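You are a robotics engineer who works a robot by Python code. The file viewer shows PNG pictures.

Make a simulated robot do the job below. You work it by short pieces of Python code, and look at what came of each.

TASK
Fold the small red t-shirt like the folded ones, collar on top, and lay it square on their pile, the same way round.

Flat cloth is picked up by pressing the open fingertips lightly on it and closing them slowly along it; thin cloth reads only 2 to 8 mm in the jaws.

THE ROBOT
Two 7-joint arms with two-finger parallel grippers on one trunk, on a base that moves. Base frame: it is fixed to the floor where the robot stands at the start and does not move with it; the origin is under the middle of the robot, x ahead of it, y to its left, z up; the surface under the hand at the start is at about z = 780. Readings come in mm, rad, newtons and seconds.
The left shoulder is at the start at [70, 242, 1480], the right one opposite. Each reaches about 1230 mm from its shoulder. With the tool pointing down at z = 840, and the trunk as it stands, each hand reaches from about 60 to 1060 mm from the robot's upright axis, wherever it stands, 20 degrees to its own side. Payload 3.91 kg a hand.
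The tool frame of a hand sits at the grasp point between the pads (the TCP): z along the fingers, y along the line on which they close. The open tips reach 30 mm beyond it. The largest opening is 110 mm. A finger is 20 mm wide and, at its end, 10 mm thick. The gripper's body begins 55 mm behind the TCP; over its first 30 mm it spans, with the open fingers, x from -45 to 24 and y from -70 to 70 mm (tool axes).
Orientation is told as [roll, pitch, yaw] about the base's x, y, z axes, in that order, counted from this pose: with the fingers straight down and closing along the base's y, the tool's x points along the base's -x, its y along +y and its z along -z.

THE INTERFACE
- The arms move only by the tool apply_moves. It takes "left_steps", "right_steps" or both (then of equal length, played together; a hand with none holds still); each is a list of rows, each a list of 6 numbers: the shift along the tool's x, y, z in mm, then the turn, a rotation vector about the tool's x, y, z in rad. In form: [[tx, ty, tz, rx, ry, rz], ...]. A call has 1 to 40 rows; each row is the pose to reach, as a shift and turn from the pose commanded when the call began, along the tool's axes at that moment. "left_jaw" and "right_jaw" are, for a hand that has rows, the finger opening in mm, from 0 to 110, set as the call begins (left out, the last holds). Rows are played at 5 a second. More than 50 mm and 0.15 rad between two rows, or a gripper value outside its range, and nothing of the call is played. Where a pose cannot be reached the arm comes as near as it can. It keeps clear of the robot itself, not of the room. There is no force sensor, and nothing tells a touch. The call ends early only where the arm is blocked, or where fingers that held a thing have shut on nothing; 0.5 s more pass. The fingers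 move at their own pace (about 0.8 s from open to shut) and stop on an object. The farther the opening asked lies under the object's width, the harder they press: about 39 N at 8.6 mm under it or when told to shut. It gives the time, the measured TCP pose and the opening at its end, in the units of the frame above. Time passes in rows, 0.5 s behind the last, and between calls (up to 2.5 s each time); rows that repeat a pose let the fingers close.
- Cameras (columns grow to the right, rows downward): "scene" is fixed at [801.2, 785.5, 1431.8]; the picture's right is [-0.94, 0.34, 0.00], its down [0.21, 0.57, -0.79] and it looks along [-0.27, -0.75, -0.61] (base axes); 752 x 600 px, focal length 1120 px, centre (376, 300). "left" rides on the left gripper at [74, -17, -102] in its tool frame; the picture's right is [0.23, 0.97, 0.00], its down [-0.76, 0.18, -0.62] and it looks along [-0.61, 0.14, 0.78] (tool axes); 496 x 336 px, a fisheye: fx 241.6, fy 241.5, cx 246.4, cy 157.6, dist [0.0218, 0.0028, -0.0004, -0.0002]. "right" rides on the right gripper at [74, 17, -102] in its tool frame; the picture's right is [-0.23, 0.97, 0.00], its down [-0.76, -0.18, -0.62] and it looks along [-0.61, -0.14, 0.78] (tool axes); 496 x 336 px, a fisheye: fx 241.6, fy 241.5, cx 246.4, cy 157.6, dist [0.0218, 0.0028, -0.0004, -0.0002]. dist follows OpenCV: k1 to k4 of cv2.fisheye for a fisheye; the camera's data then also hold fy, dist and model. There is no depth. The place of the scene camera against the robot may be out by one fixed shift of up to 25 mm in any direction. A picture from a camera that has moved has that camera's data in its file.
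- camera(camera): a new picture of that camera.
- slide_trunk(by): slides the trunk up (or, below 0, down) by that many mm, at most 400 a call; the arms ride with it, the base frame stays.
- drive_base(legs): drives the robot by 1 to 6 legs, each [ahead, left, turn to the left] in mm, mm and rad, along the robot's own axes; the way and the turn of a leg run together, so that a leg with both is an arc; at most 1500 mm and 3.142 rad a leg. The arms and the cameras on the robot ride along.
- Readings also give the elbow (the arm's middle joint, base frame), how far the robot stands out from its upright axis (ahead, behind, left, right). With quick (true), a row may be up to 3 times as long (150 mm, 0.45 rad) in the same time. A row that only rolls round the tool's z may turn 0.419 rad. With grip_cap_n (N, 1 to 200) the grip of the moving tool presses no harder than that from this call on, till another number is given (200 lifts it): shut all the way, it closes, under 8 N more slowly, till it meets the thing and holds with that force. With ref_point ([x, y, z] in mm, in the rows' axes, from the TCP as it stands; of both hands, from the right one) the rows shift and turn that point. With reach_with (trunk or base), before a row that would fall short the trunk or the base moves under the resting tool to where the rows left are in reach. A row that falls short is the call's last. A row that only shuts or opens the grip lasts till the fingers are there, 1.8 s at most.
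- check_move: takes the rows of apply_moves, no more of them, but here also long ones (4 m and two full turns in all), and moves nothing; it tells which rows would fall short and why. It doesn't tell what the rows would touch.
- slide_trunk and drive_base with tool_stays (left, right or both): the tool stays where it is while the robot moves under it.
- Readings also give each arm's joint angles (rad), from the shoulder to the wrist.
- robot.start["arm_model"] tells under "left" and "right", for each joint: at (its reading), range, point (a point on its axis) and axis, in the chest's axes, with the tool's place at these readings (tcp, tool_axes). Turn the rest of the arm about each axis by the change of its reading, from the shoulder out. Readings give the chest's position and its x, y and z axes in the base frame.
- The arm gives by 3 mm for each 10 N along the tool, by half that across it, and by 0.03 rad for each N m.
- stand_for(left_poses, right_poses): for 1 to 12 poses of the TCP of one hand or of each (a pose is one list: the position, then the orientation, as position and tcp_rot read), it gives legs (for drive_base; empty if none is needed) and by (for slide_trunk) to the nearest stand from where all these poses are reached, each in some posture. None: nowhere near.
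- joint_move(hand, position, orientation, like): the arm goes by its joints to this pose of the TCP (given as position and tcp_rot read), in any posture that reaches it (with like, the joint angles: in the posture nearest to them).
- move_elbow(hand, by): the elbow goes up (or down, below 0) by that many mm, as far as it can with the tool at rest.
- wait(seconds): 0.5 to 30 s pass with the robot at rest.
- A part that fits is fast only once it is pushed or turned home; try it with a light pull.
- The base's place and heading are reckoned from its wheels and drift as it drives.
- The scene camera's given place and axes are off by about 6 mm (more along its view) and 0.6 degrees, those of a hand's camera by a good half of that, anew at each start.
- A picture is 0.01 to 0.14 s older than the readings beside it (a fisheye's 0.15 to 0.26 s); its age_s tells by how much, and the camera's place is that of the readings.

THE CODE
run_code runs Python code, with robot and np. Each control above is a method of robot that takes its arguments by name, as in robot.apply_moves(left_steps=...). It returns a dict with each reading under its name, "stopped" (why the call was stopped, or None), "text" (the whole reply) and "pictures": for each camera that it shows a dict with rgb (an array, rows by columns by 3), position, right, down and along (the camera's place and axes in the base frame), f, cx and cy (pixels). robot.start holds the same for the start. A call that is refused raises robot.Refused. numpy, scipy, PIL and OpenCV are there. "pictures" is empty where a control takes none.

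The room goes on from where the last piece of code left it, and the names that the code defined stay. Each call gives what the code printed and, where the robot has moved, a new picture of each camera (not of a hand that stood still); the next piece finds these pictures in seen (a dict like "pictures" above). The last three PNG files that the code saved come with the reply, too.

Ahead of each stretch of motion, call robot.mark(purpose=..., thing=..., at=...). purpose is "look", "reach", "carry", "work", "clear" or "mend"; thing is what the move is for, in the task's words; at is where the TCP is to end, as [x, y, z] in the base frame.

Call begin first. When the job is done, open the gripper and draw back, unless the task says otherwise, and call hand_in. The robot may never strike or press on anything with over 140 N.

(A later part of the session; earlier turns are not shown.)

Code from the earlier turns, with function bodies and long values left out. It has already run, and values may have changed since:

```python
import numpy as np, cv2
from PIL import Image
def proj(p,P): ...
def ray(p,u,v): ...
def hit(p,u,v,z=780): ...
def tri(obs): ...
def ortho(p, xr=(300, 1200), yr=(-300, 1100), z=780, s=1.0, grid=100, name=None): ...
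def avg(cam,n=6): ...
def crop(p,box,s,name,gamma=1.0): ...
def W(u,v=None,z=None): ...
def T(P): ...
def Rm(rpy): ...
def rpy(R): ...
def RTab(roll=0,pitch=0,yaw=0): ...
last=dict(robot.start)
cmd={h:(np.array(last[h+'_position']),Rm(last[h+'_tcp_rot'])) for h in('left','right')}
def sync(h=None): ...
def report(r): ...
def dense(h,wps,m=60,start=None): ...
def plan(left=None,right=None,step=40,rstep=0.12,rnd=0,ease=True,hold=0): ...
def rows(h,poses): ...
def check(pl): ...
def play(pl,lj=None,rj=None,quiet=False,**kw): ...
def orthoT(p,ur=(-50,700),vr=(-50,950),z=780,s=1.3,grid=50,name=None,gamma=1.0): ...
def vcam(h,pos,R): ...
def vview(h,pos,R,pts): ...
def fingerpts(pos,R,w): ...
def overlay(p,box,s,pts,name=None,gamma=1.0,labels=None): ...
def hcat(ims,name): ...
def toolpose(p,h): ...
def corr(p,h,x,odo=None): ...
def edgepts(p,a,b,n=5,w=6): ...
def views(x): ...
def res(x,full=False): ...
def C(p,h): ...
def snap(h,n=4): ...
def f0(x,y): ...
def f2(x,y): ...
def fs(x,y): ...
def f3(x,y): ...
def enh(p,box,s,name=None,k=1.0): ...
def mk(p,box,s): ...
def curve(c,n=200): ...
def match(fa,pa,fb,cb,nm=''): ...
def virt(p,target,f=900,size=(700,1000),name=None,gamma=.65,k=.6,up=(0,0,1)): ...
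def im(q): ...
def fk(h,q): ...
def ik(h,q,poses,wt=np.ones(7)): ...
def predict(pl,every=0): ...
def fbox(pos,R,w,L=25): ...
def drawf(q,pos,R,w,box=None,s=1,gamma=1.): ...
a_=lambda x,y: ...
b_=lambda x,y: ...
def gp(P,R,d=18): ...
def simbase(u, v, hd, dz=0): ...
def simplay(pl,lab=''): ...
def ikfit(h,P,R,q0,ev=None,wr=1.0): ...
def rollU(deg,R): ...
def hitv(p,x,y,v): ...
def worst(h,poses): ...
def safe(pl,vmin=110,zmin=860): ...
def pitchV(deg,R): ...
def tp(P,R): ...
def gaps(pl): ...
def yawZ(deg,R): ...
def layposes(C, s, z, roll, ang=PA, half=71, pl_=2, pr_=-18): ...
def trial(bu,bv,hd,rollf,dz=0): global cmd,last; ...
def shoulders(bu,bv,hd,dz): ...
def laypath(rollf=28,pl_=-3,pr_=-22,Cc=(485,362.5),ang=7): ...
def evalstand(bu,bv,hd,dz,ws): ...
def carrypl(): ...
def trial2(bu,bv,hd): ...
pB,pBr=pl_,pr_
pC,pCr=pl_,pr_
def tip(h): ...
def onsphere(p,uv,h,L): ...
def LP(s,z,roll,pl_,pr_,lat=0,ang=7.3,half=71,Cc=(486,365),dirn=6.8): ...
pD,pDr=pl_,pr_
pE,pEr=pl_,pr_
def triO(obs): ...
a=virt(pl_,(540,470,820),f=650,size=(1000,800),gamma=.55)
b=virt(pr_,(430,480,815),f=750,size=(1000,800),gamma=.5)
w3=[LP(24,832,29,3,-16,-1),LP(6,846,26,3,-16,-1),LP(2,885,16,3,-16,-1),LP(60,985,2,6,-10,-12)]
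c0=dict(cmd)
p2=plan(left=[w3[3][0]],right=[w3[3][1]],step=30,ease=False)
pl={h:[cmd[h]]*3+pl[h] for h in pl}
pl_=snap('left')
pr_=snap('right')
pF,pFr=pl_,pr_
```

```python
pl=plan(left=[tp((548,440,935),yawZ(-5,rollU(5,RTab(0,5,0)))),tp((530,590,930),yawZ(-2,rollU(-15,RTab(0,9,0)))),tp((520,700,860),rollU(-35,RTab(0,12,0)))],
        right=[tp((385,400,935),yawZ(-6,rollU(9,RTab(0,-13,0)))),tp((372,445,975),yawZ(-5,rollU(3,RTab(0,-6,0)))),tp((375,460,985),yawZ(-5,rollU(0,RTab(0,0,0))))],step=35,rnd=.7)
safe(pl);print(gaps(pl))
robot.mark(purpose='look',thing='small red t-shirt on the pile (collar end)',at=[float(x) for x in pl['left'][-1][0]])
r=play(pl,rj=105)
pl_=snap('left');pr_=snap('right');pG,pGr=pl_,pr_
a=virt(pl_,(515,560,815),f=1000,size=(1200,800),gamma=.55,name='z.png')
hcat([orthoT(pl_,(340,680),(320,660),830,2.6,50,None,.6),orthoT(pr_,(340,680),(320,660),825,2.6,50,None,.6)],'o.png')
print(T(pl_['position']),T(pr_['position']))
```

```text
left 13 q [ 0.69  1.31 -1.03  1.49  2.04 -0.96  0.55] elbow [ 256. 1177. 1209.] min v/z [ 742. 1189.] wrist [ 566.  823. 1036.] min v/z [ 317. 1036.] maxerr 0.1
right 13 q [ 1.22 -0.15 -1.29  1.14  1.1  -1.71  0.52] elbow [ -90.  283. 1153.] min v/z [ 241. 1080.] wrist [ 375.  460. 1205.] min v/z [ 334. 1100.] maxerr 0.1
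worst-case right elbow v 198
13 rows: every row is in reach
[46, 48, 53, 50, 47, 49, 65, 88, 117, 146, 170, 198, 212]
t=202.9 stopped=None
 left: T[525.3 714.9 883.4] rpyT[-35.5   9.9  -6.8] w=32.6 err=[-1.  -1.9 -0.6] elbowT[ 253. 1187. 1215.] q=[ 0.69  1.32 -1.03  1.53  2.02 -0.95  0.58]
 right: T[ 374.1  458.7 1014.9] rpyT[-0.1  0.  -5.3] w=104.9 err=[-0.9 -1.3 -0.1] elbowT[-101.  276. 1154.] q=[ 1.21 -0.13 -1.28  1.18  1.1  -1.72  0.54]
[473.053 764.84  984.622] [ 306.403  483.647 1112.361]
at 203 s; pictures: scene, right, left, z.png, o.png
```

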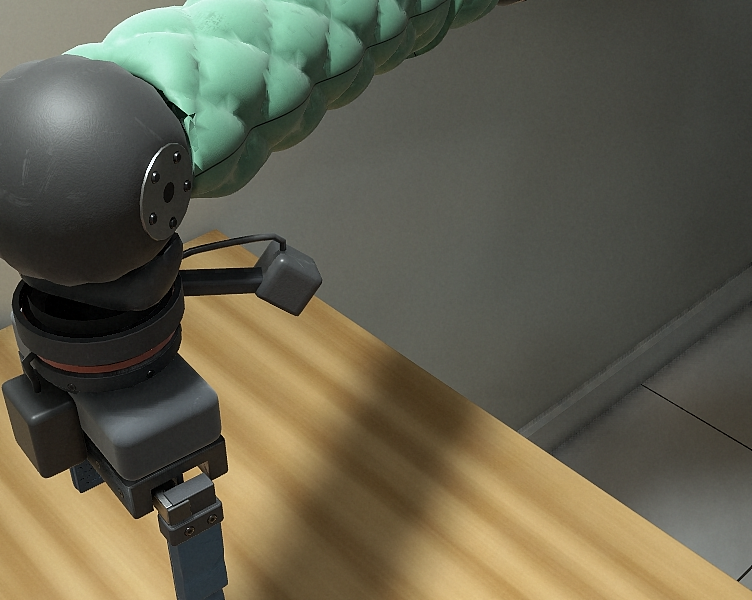

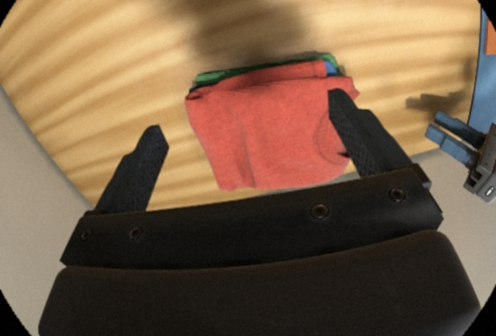

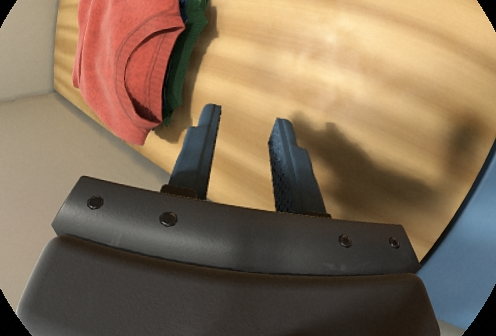

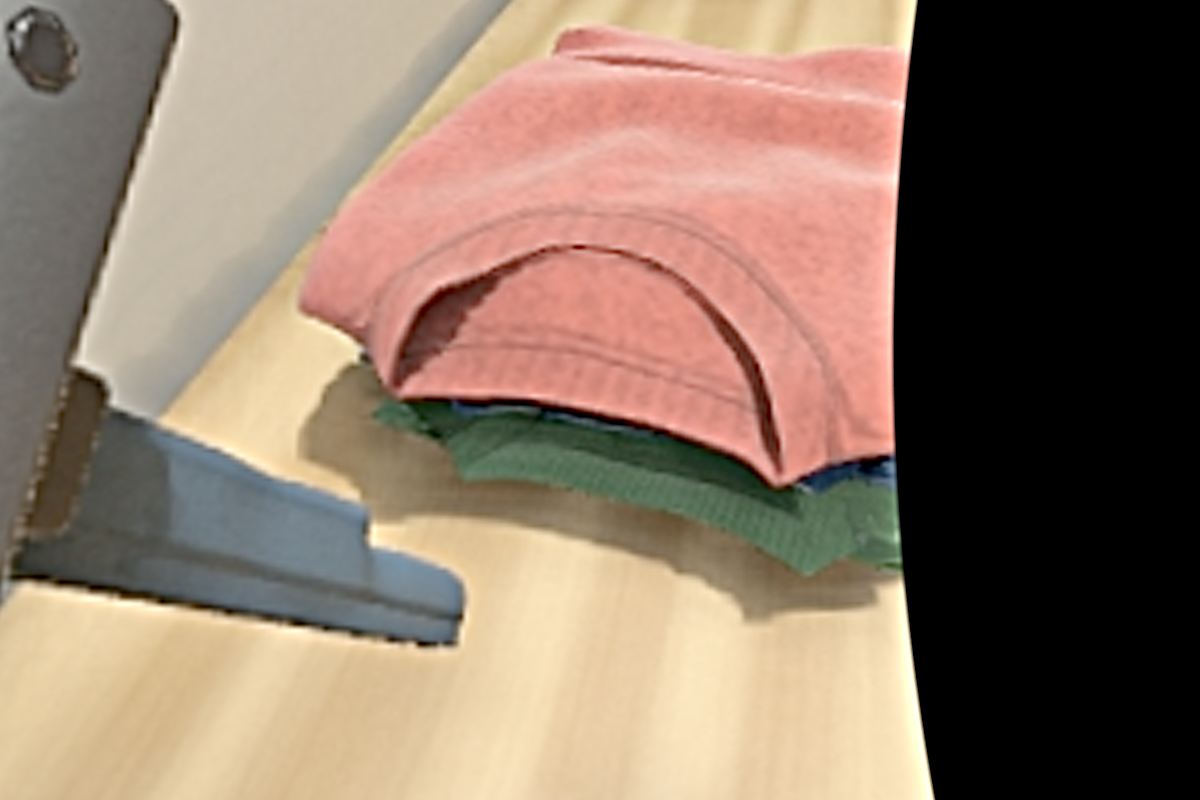

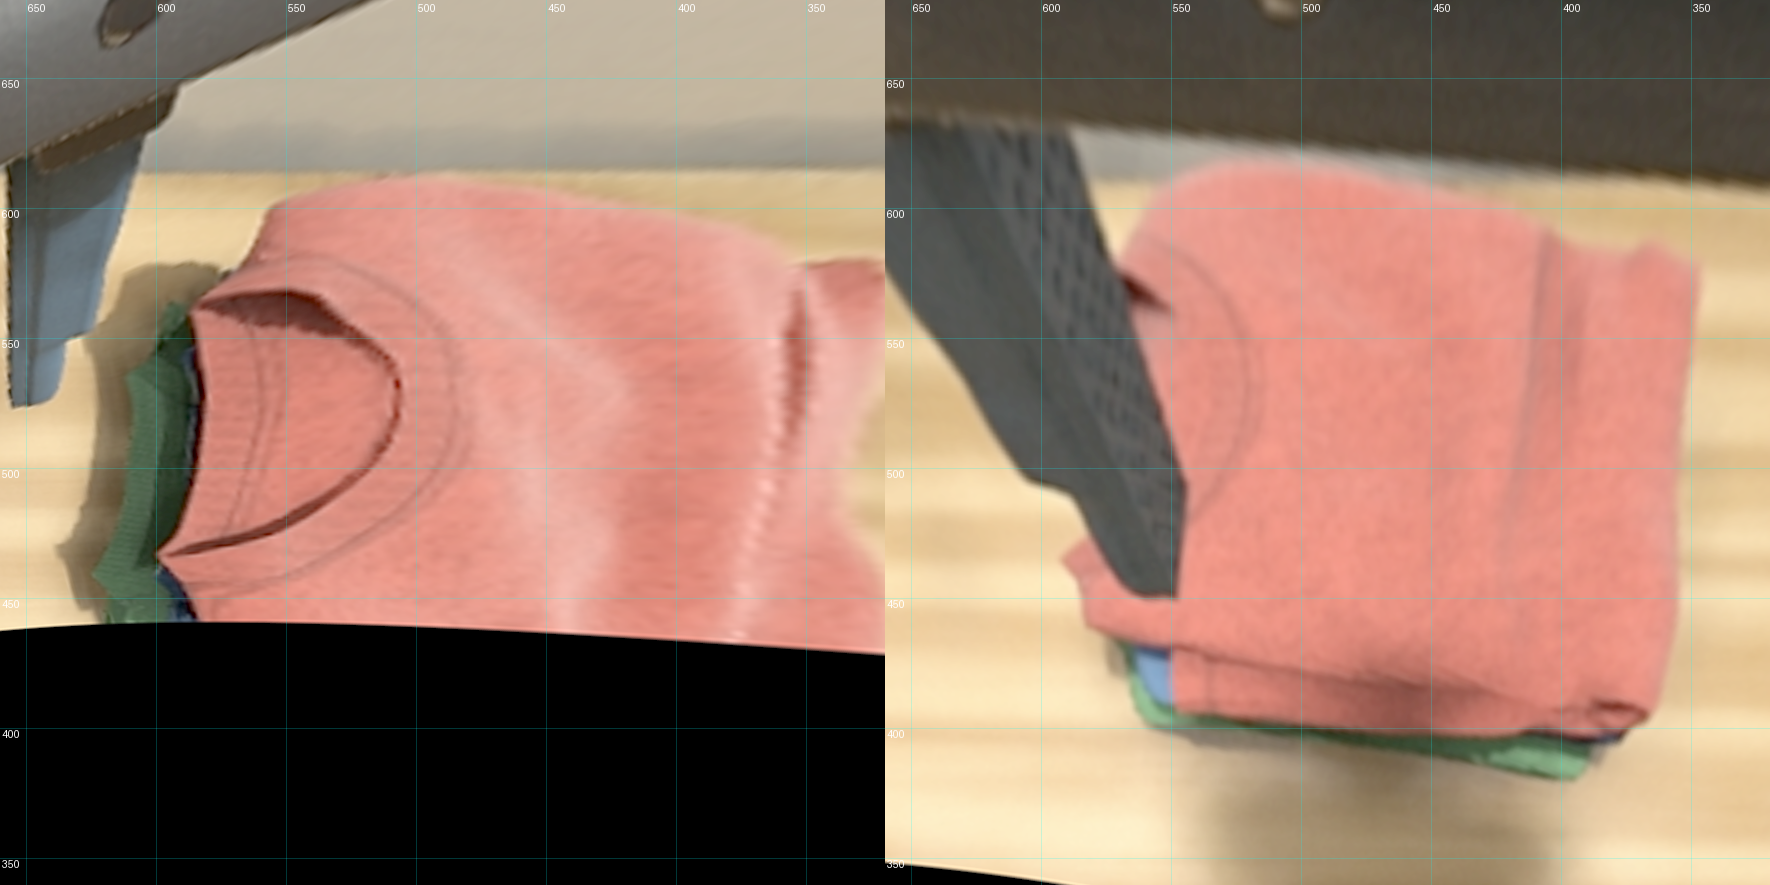

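```python
print('far neck',triO([(pG,561,587,830),(pF,568,586,830),(pFr,582,582,830)]))
print('near neck',triO([(pG,467,599,830),(pF,469,586,830),(pGr,465,592,825)]))
print('collar dip seam',triO([(pG,522,484,830),(pF,520,535,830),(pGr,535,516,825)]))
print('far fold corner',triO([(pF,572,359,830),(pFr,581,355,830),(pGr,578,346,825)]))
print('near shoulder',triO([(pFr,437,579,830),(pGr,440,583,825),(pF,436,581,830)]))
# plane-sweep height map
pG8=C(avg('left',10),'left');pGr8=C(avg('right',10),'right')
views=[pG8,pGr8,pF,pFr]
ur=(380,630);vr=(330,620);s=1.5
us=np.arange(ur[1],ur[0],-1/s);vs=np.arange(vr[1],vr[0],-1/s);U,V=np.meshgrid(us,vs,indexing='ij')
def warp(p,z):
    uv=proj(p,W(np.stack([U,V,np.full_like(U,z)],-1))).astype(np.float32)
    g=cv2.remap(np.log(p['rgb'].astype(np.float32).sum(2)+20),uv[...,0],uv[...,1],cv2.INTER_CUBIC)
    c=cv2.remap(p['rgb'].astype(np.float32),uv[...,0],uv[...,1],cv2.INTER_LINEAR)
    m=((c[...,0]>1.5*c[...,1])&(c[...,0]>50)).astype(np.float32)
    m=cv2.erode(m,np.ones((7,7)))
    g=cv2.GaussianBlur(g,(0,0),1.2)-cv2.GaussianBlur(g,(0,0),3.5)
    return np.clip(g,-.012,.012)*m,m
zs=np.arange(805,870,1.);S=[]
for z in zs:
    w=[warp(p,z) for p in views];tot=0;cnt=0
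    G=lambda x:cv2.GaussianBlur(x,(0,0),11)
    for i in range(4):
        for j in range(i):
            m=w[i][1]*w[j][1];n=G(w[i][0]*w[j][0])/np.sqrt(G(w[i][0]**2*m)*G(w[j][0]**2*m)+1e-14);k=G(m)
            tot=tot+n*k;cnt=cnt+k
    S.append(tot/(cnt+.5))
S=np.array(S);Z=zs[S.argmax(0)];Cf=S.max(0)
print('   v:',list(range(580,350,-20)))
for u in range(600,395,-20):
    i=int((ur[1]-u)*s);print(u,' '.join(('%4d'%Z[i,int((vr[1]-v)*s)] if Cf[i,int((vr[1]-v)*s)]>.2 else '   .') for v in range(580,350,-20)))
a=virt(pG8,(560,560,815),f=1500,size=(1200,800),gamma=.4,name='z.png')
```

```text
far neck (array([567.6, 579.6, 831.5]), array([7.6, 2.6, 7.9]))
near neck (array([467.1, 593.1, 824.3]), array([0.4, 1.8, 1.6]))
collar dip seam (array([516.8, 513.8, 846.9]), array([0.4, 0.4, 0.7]))
far fold corner (array([564.6, 355.3, 840.7]), array([2. , 1.3, 2.2]))
near shoulder (array([436.9, 580.3, 830.3]), array([1.1, 1. , 0.8]))
   v: [580, 560, 540, 520, 500, 480, 460, 440, 420, 400, 380, 360]
600    .    .    .  845    .    .    .    .    .    .    .    .
580    .  825  845  845  846  848  850    .    .    .    .    .
560    .  846  846  848  846  847    .  855  853  856    .  841
540    .  846  848  849  849  847  849  855  853    .    .  845
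520    .    .    .  848  848  848  847    .  853    .  847  845
500    .    .  867  846  848  845  845    .    .    .  845  842
480    .    .  841  844  849  845    .    .  869  854    .    .
460    .  839  840    .  849  849    .    .  848    .  849    .
440    .  822  841  843  845  848  846  853  848  846  853    .
420    .    .  833  842  843  846  848  848  845  843    .    .
400    .    .    .  848  843  828  829  830  840  840    .    .
at 203 s; pictures: z.png
```

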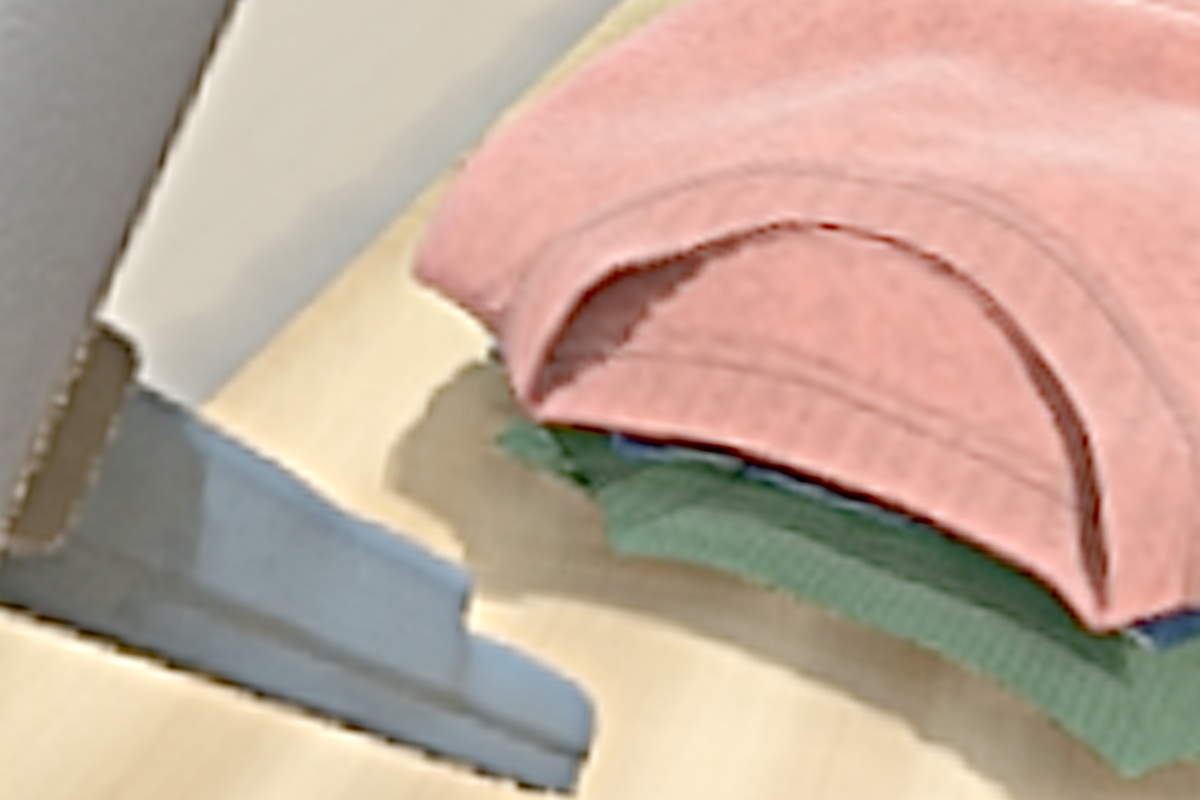

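```python
def ov(views,z,ur=(380,620),vr=(330,620),s=2.4):
    out=[]
    for p in views:
        I=np.array(orthoT(p,ur,vr,z,s,0)).astype(np.float32);g=np.log(I.sum(2)+20);g=cv2.GaussianBlur(g,(0,0),1)-cv2.GaussianBlur(g,(0,0),8)
        out.append(np.clip(128+g*1500,0,255))
    return Image.fromarray(np.stack([out[0],out[1],out[1]],-1).astype(np.uint8))
hcat([ov([pC,pCr],z) for z in(805,815,825)],'z.png')
hcat([orthoT(pG8,(340,680),(320,660),845,2.6,50,None,.6),orthoT(pGr8,(340,680),(320,660),845,2.6,50,None,.6)],'o.png')
a=virt(pEr,(410,470,805),f=1100,size=(1000,700),gamma=.5);b=virt(pFr,(410,470,805),f=1300,size=(1000,700),gamma=.5)
hcat([Image.fromarray(a['rgb']),Image.fromarray(b['rgb'])],'z2.png')
```

```text
at 203 s; pictures: o.png, z2.png
```

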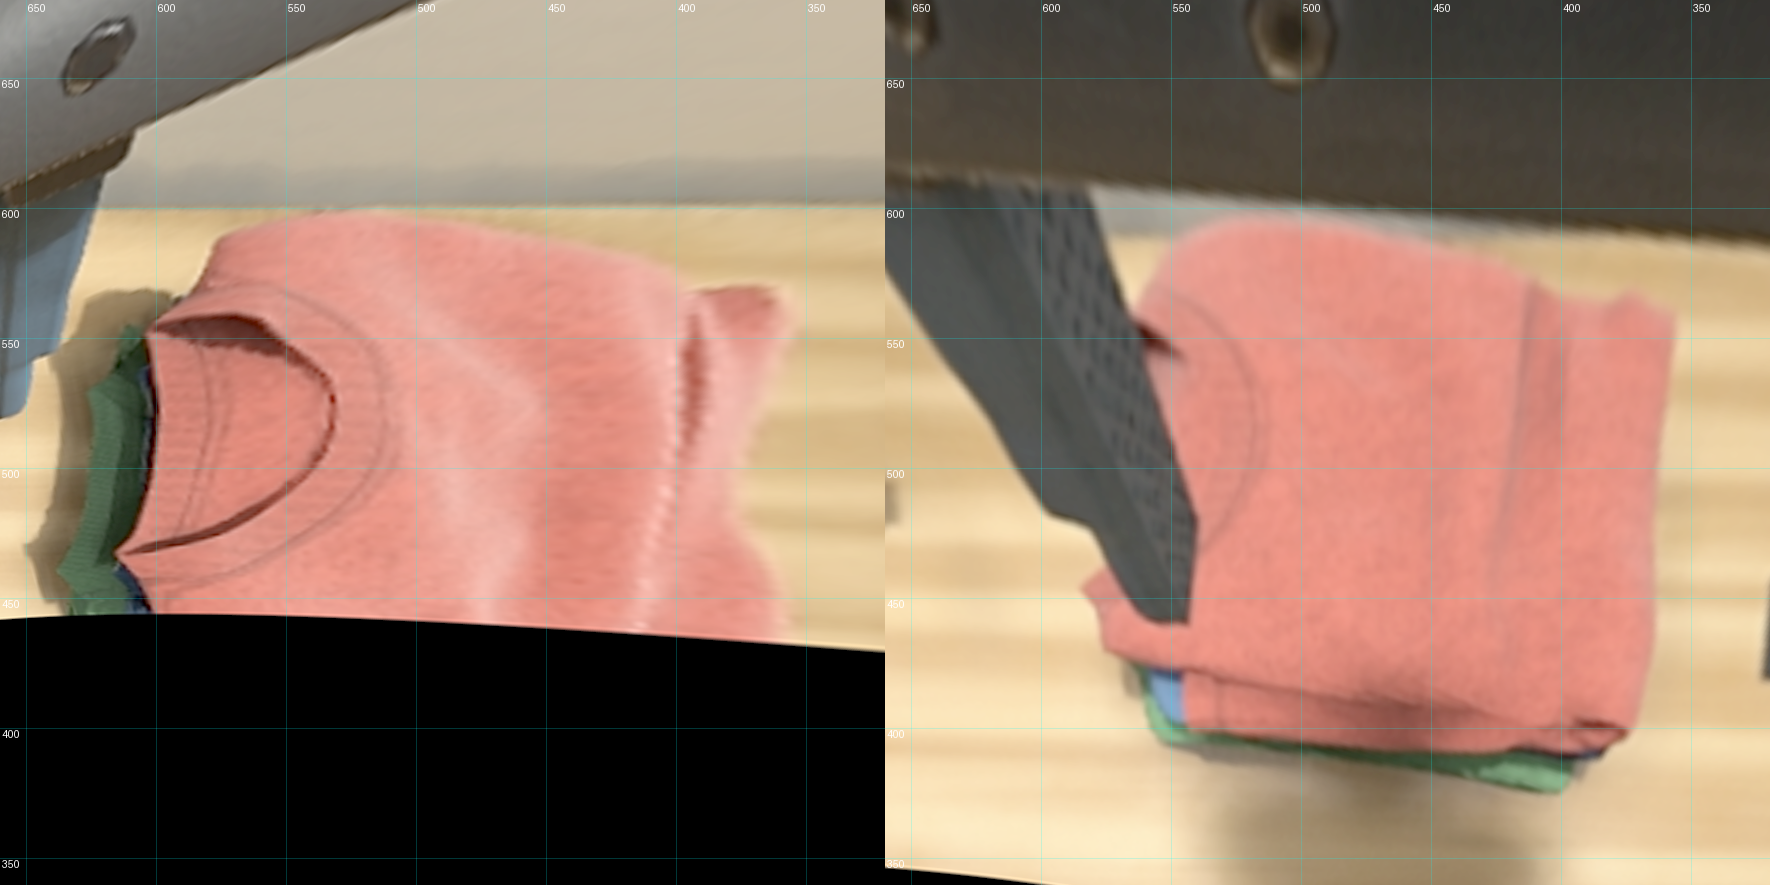

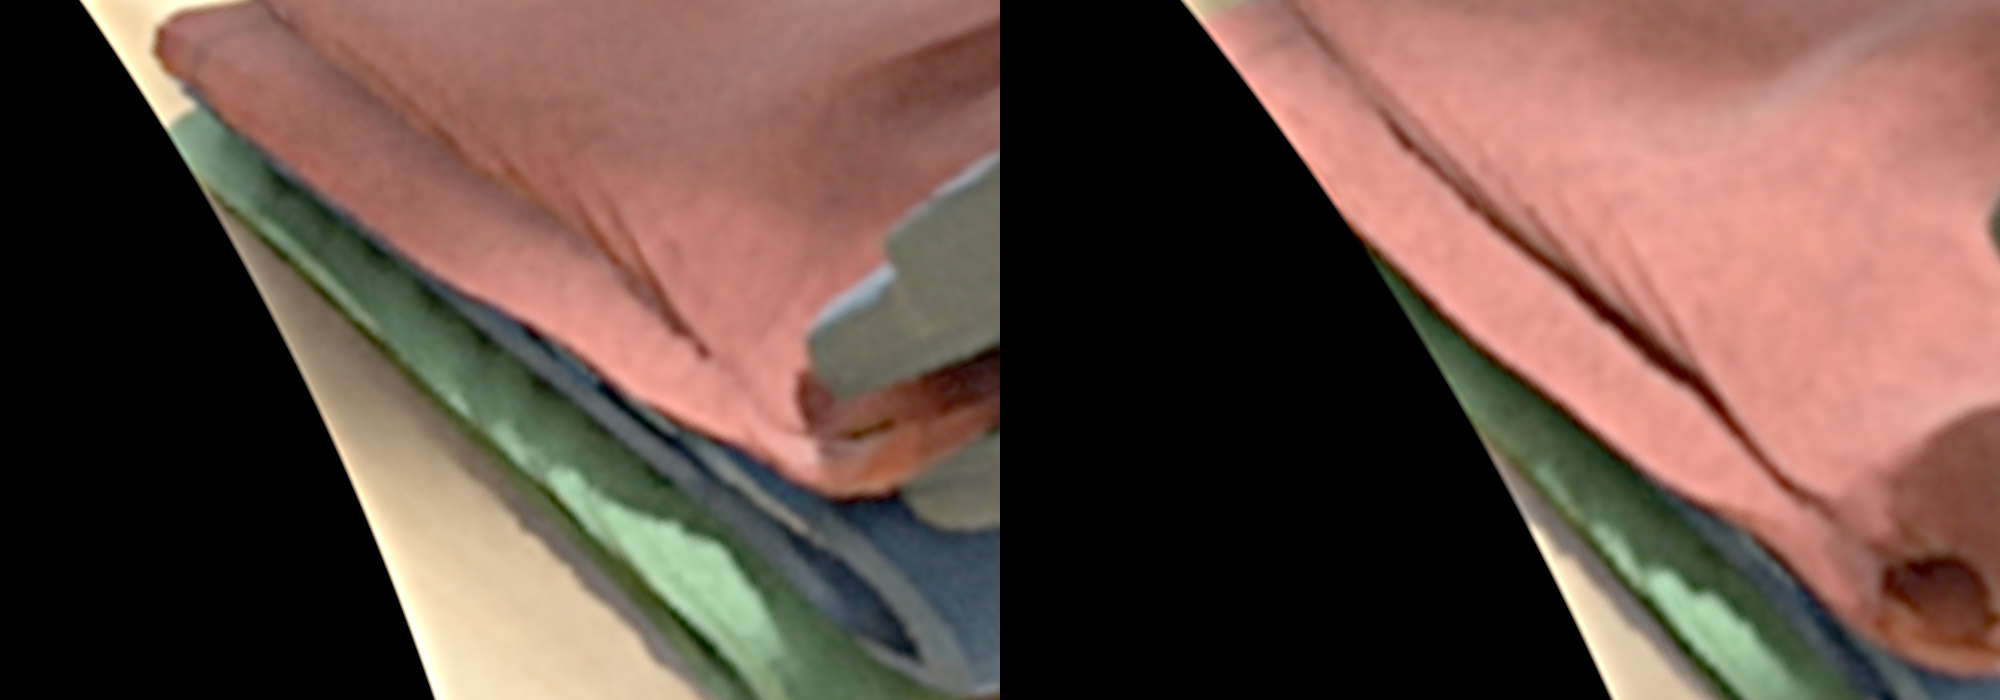

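```python
def sweep(views,zs,isblue=True,ur=(420,590),vr=(380,570)):
    us=np.arange(ur[1],ur[0],-.5);vs=np.arange(vr[1],vr[0],-.5);U,V=np.meshgrid(us,vs,indexing='ij');res=[]
    for z in zs:
        w=[]
        for p in views:
            uv=proj(p,W(np.stack([U,V,np.full_like(U,z)],-1))).astype(np.float32)
            c=cv2.remap(p['rgb'].astype(np.float32),uv[...,0],uv[...,1],cv2.INTER_CUBIC)
            m=cv2.erode(((c[...,2]>1.4*c[...,0])&(c[...,2]>45)).astype(np.float32),np.ones((21,21)))
            g=np.log(np.maximum(c.sum(2),0)+20);g=cv2.GaussianBlur(g,(0,0),2)-cv2.GaussianBlur(g,(0,0),6)
            w.append((np.clip(g,-.04,.04),m))
        m=w[0][1]*w[1][1];res.append((w[0][0]*w[1][0]*m).sum()/np.sqrt((w[0][0]**2*m).sum()*(w[1][0]**2*m).sum()+1e-12))
    return zs[int(np.argmax(res))],round(float(max(res)),2)
zs=np.arange(795,840,1.)
print(sweep([pC,pCr],zs),sweep([pB,pBr],zs),sweep([pD,pCr],zs),sweep([pC,pD],zs))
hcat([orthoT(p,(380,620),(330,620),z,2.2,50,None,.8) for z in(818,) for p in(pC,pCr,pD)],'b1.png')
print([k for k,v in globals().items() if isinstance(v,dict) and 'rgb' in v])
```

```text
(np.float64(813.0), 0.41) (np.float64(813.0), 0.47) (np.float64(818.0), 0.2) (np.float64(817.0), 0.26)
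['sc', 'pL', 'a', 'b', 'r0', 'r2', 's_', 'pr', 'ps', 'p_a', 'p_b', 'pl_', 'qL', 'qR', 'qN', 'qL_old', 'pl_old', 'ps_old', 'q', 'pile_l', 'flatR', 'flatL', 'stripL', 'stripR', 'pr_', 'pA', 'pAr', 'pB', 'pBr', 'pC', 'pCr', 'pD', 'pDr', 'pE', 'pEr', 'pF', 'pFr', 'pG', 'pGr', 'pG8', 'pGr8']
at 203 s; pictures: b1.png
```

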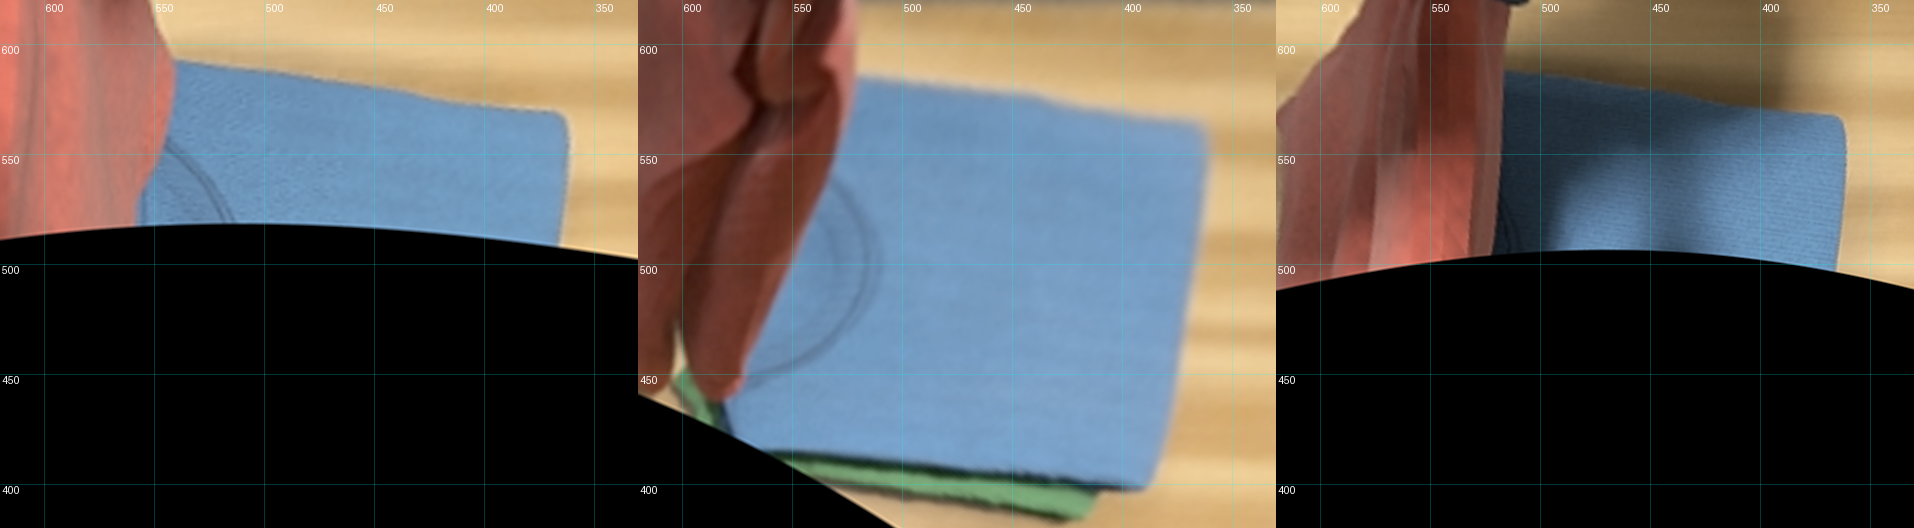

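```python
pl=plan(left=[tp((490,720,1060),rollU(-10,RTab(0,10,0)))],right=[tp((250,480,1030),yawZ(-5,RTab(0,-3,0)))],step=35)
safe(pl);print(gaps(pl))
robot.mark(purpose='clear',thing='small red t-shirt on the pile',at=[float(x) for x in pl['left'][-1][0]])
r=play(pl,lj=105,rj=105)
pl_=snap('left',8);pr_=snap('right',8);pH,pHr=pl_,pr_
hcat([orthoT(pl_,(340,680),(320,660),835,2.6,50,None,.7),orthoT(pr_,(340,680),(320,660),835,2.6,50,None,.7)],'f1.png')
a=virt(pl_,(500,470,820),f=1400,size=(900,800),gamma=.7);b=virt(pr_,(500,470,820),f=1400,size=(900,800),gamma=.7)
hcat([Image.fromarray(a['rgb']),Image.fromarray(b['rgb'])],'f2.png')
```

```text
left 7 q [ 1.01  1.36 -1.01  1.72  1.69 -1.51  1.08] elbow [ 267. 1185. 1269.] min v/z [1183. 1215.] wrist [ 528.  758. 1273.] min v/z [ 758. 1057.] maxerr 0.1
right 7 q [ 1.16  0.05 -1.26  1.61  1.12 -1.81  0.74] elbow [-164.  210. 1126.] min v/z [ 210. 1126.] wrist [ 238.  481. 1250.] min v/z [ 462. 1209.] maxerr 0.1
worst-case right elbow v 169
7 rows: every row is in reach
[207, 200, 198, 200, 202, 203, 205]
t=205.6 stopped=None
 left: T[ 493.8  723.5 1089.5] rpyT[-10.3   9.8  -1.8] w=104.7 err=[-1.4 -1.7  0.4] elbowT[ 261. 1191. 1275.] q=[ 1.    1.38 -1.    1.75  1.7  -1.51  1.09]
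 right: T[ 247.6  478.7 1060. ] rpyT[-0.2 -3.  -5. ] w=104.9 err=[-0.8 -1.4  0. ] elbowT[-169.  195. 1148.] q=[ 1.21  0.07 -1.31  1.64  1.17 -1.78  0.78]
at 206 s; pictures: scene, right, left, f1.png, f2.png
```

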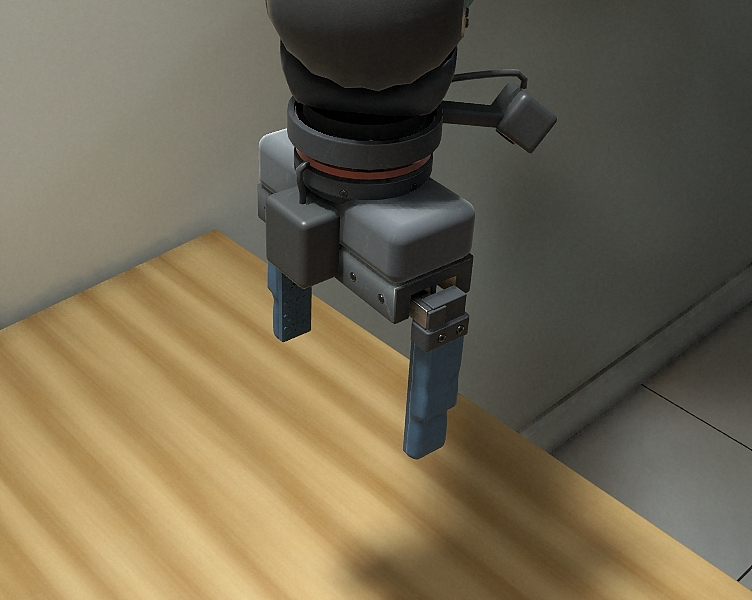

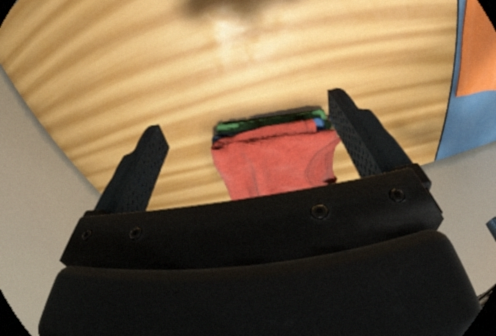

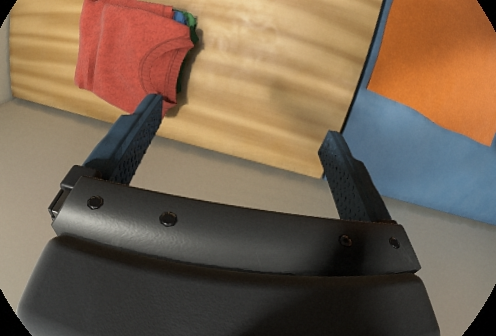

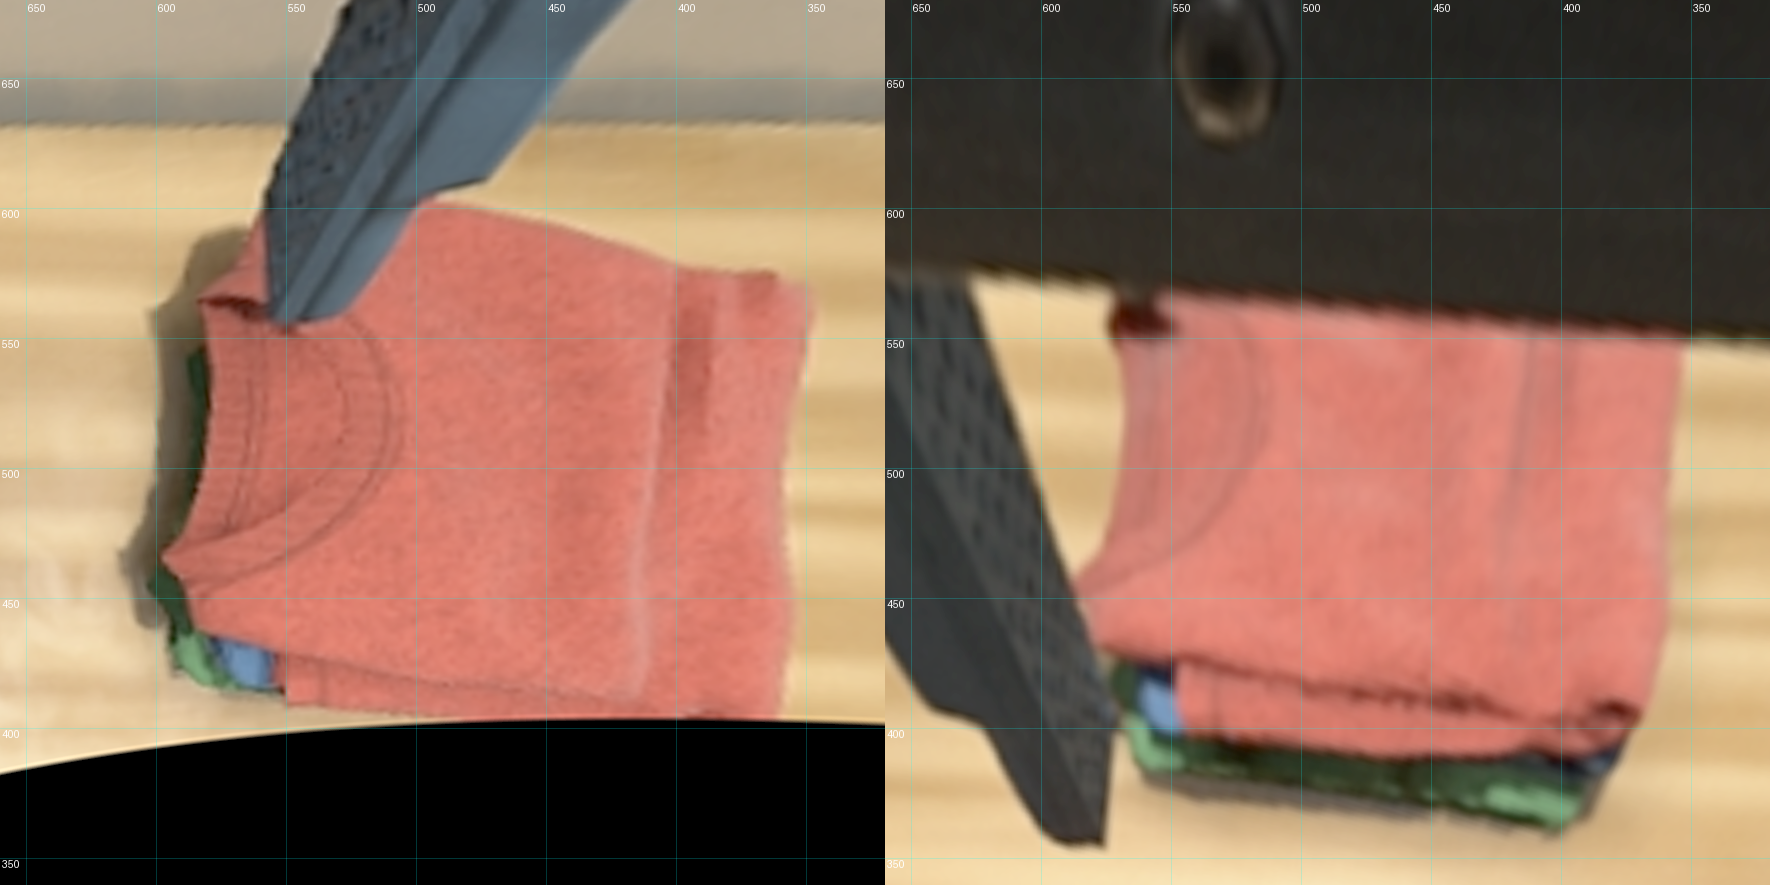

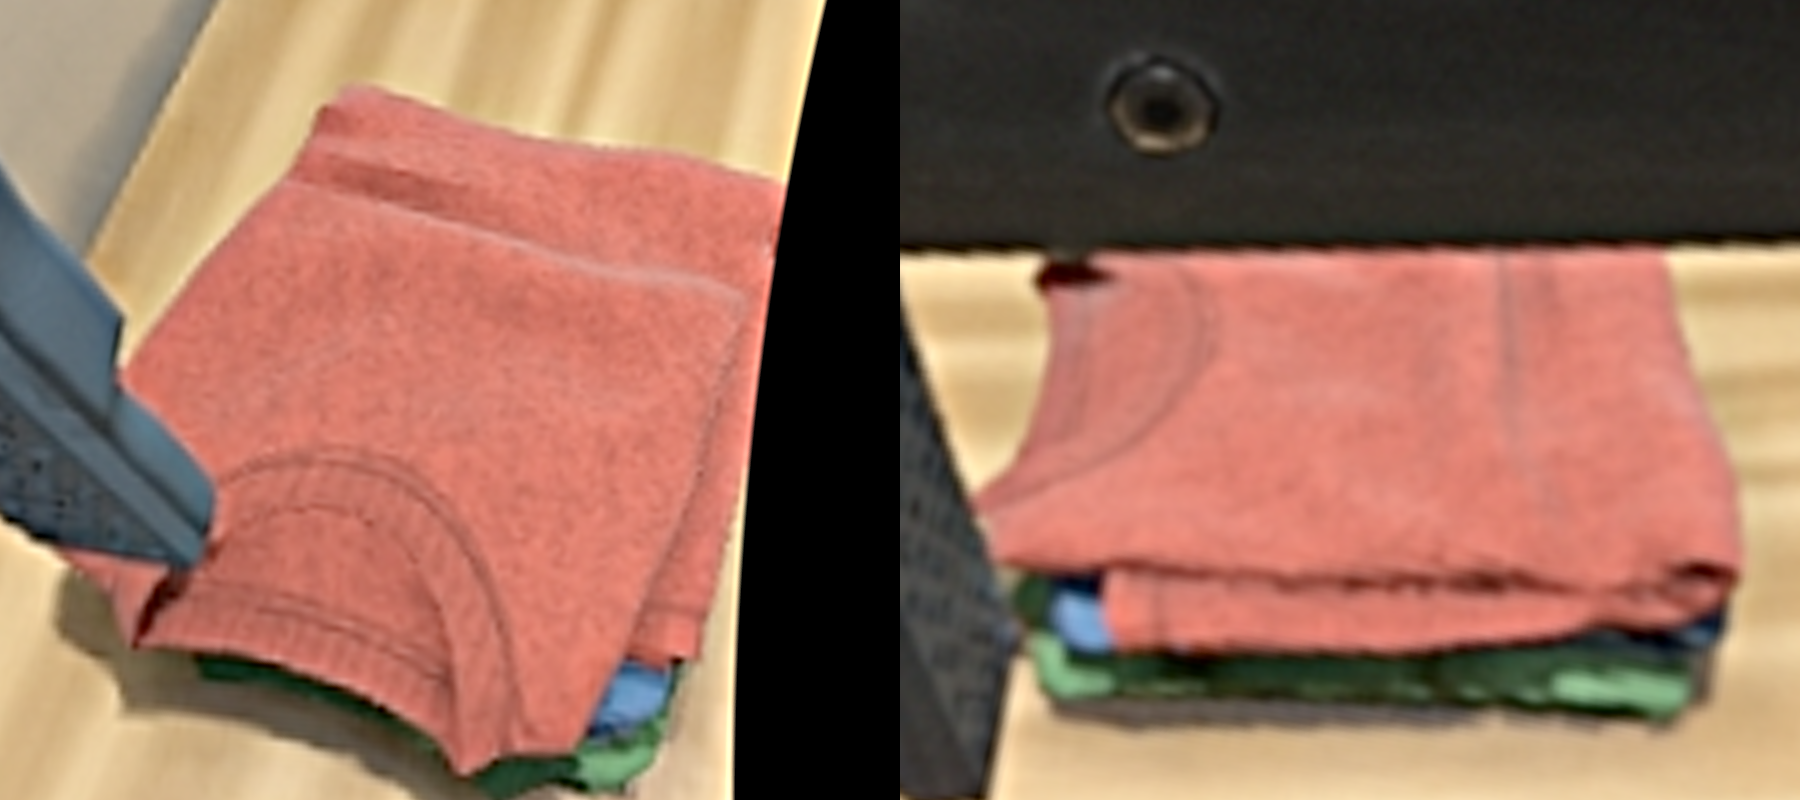

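Request:
hand_in()

```text
Handed in.
```

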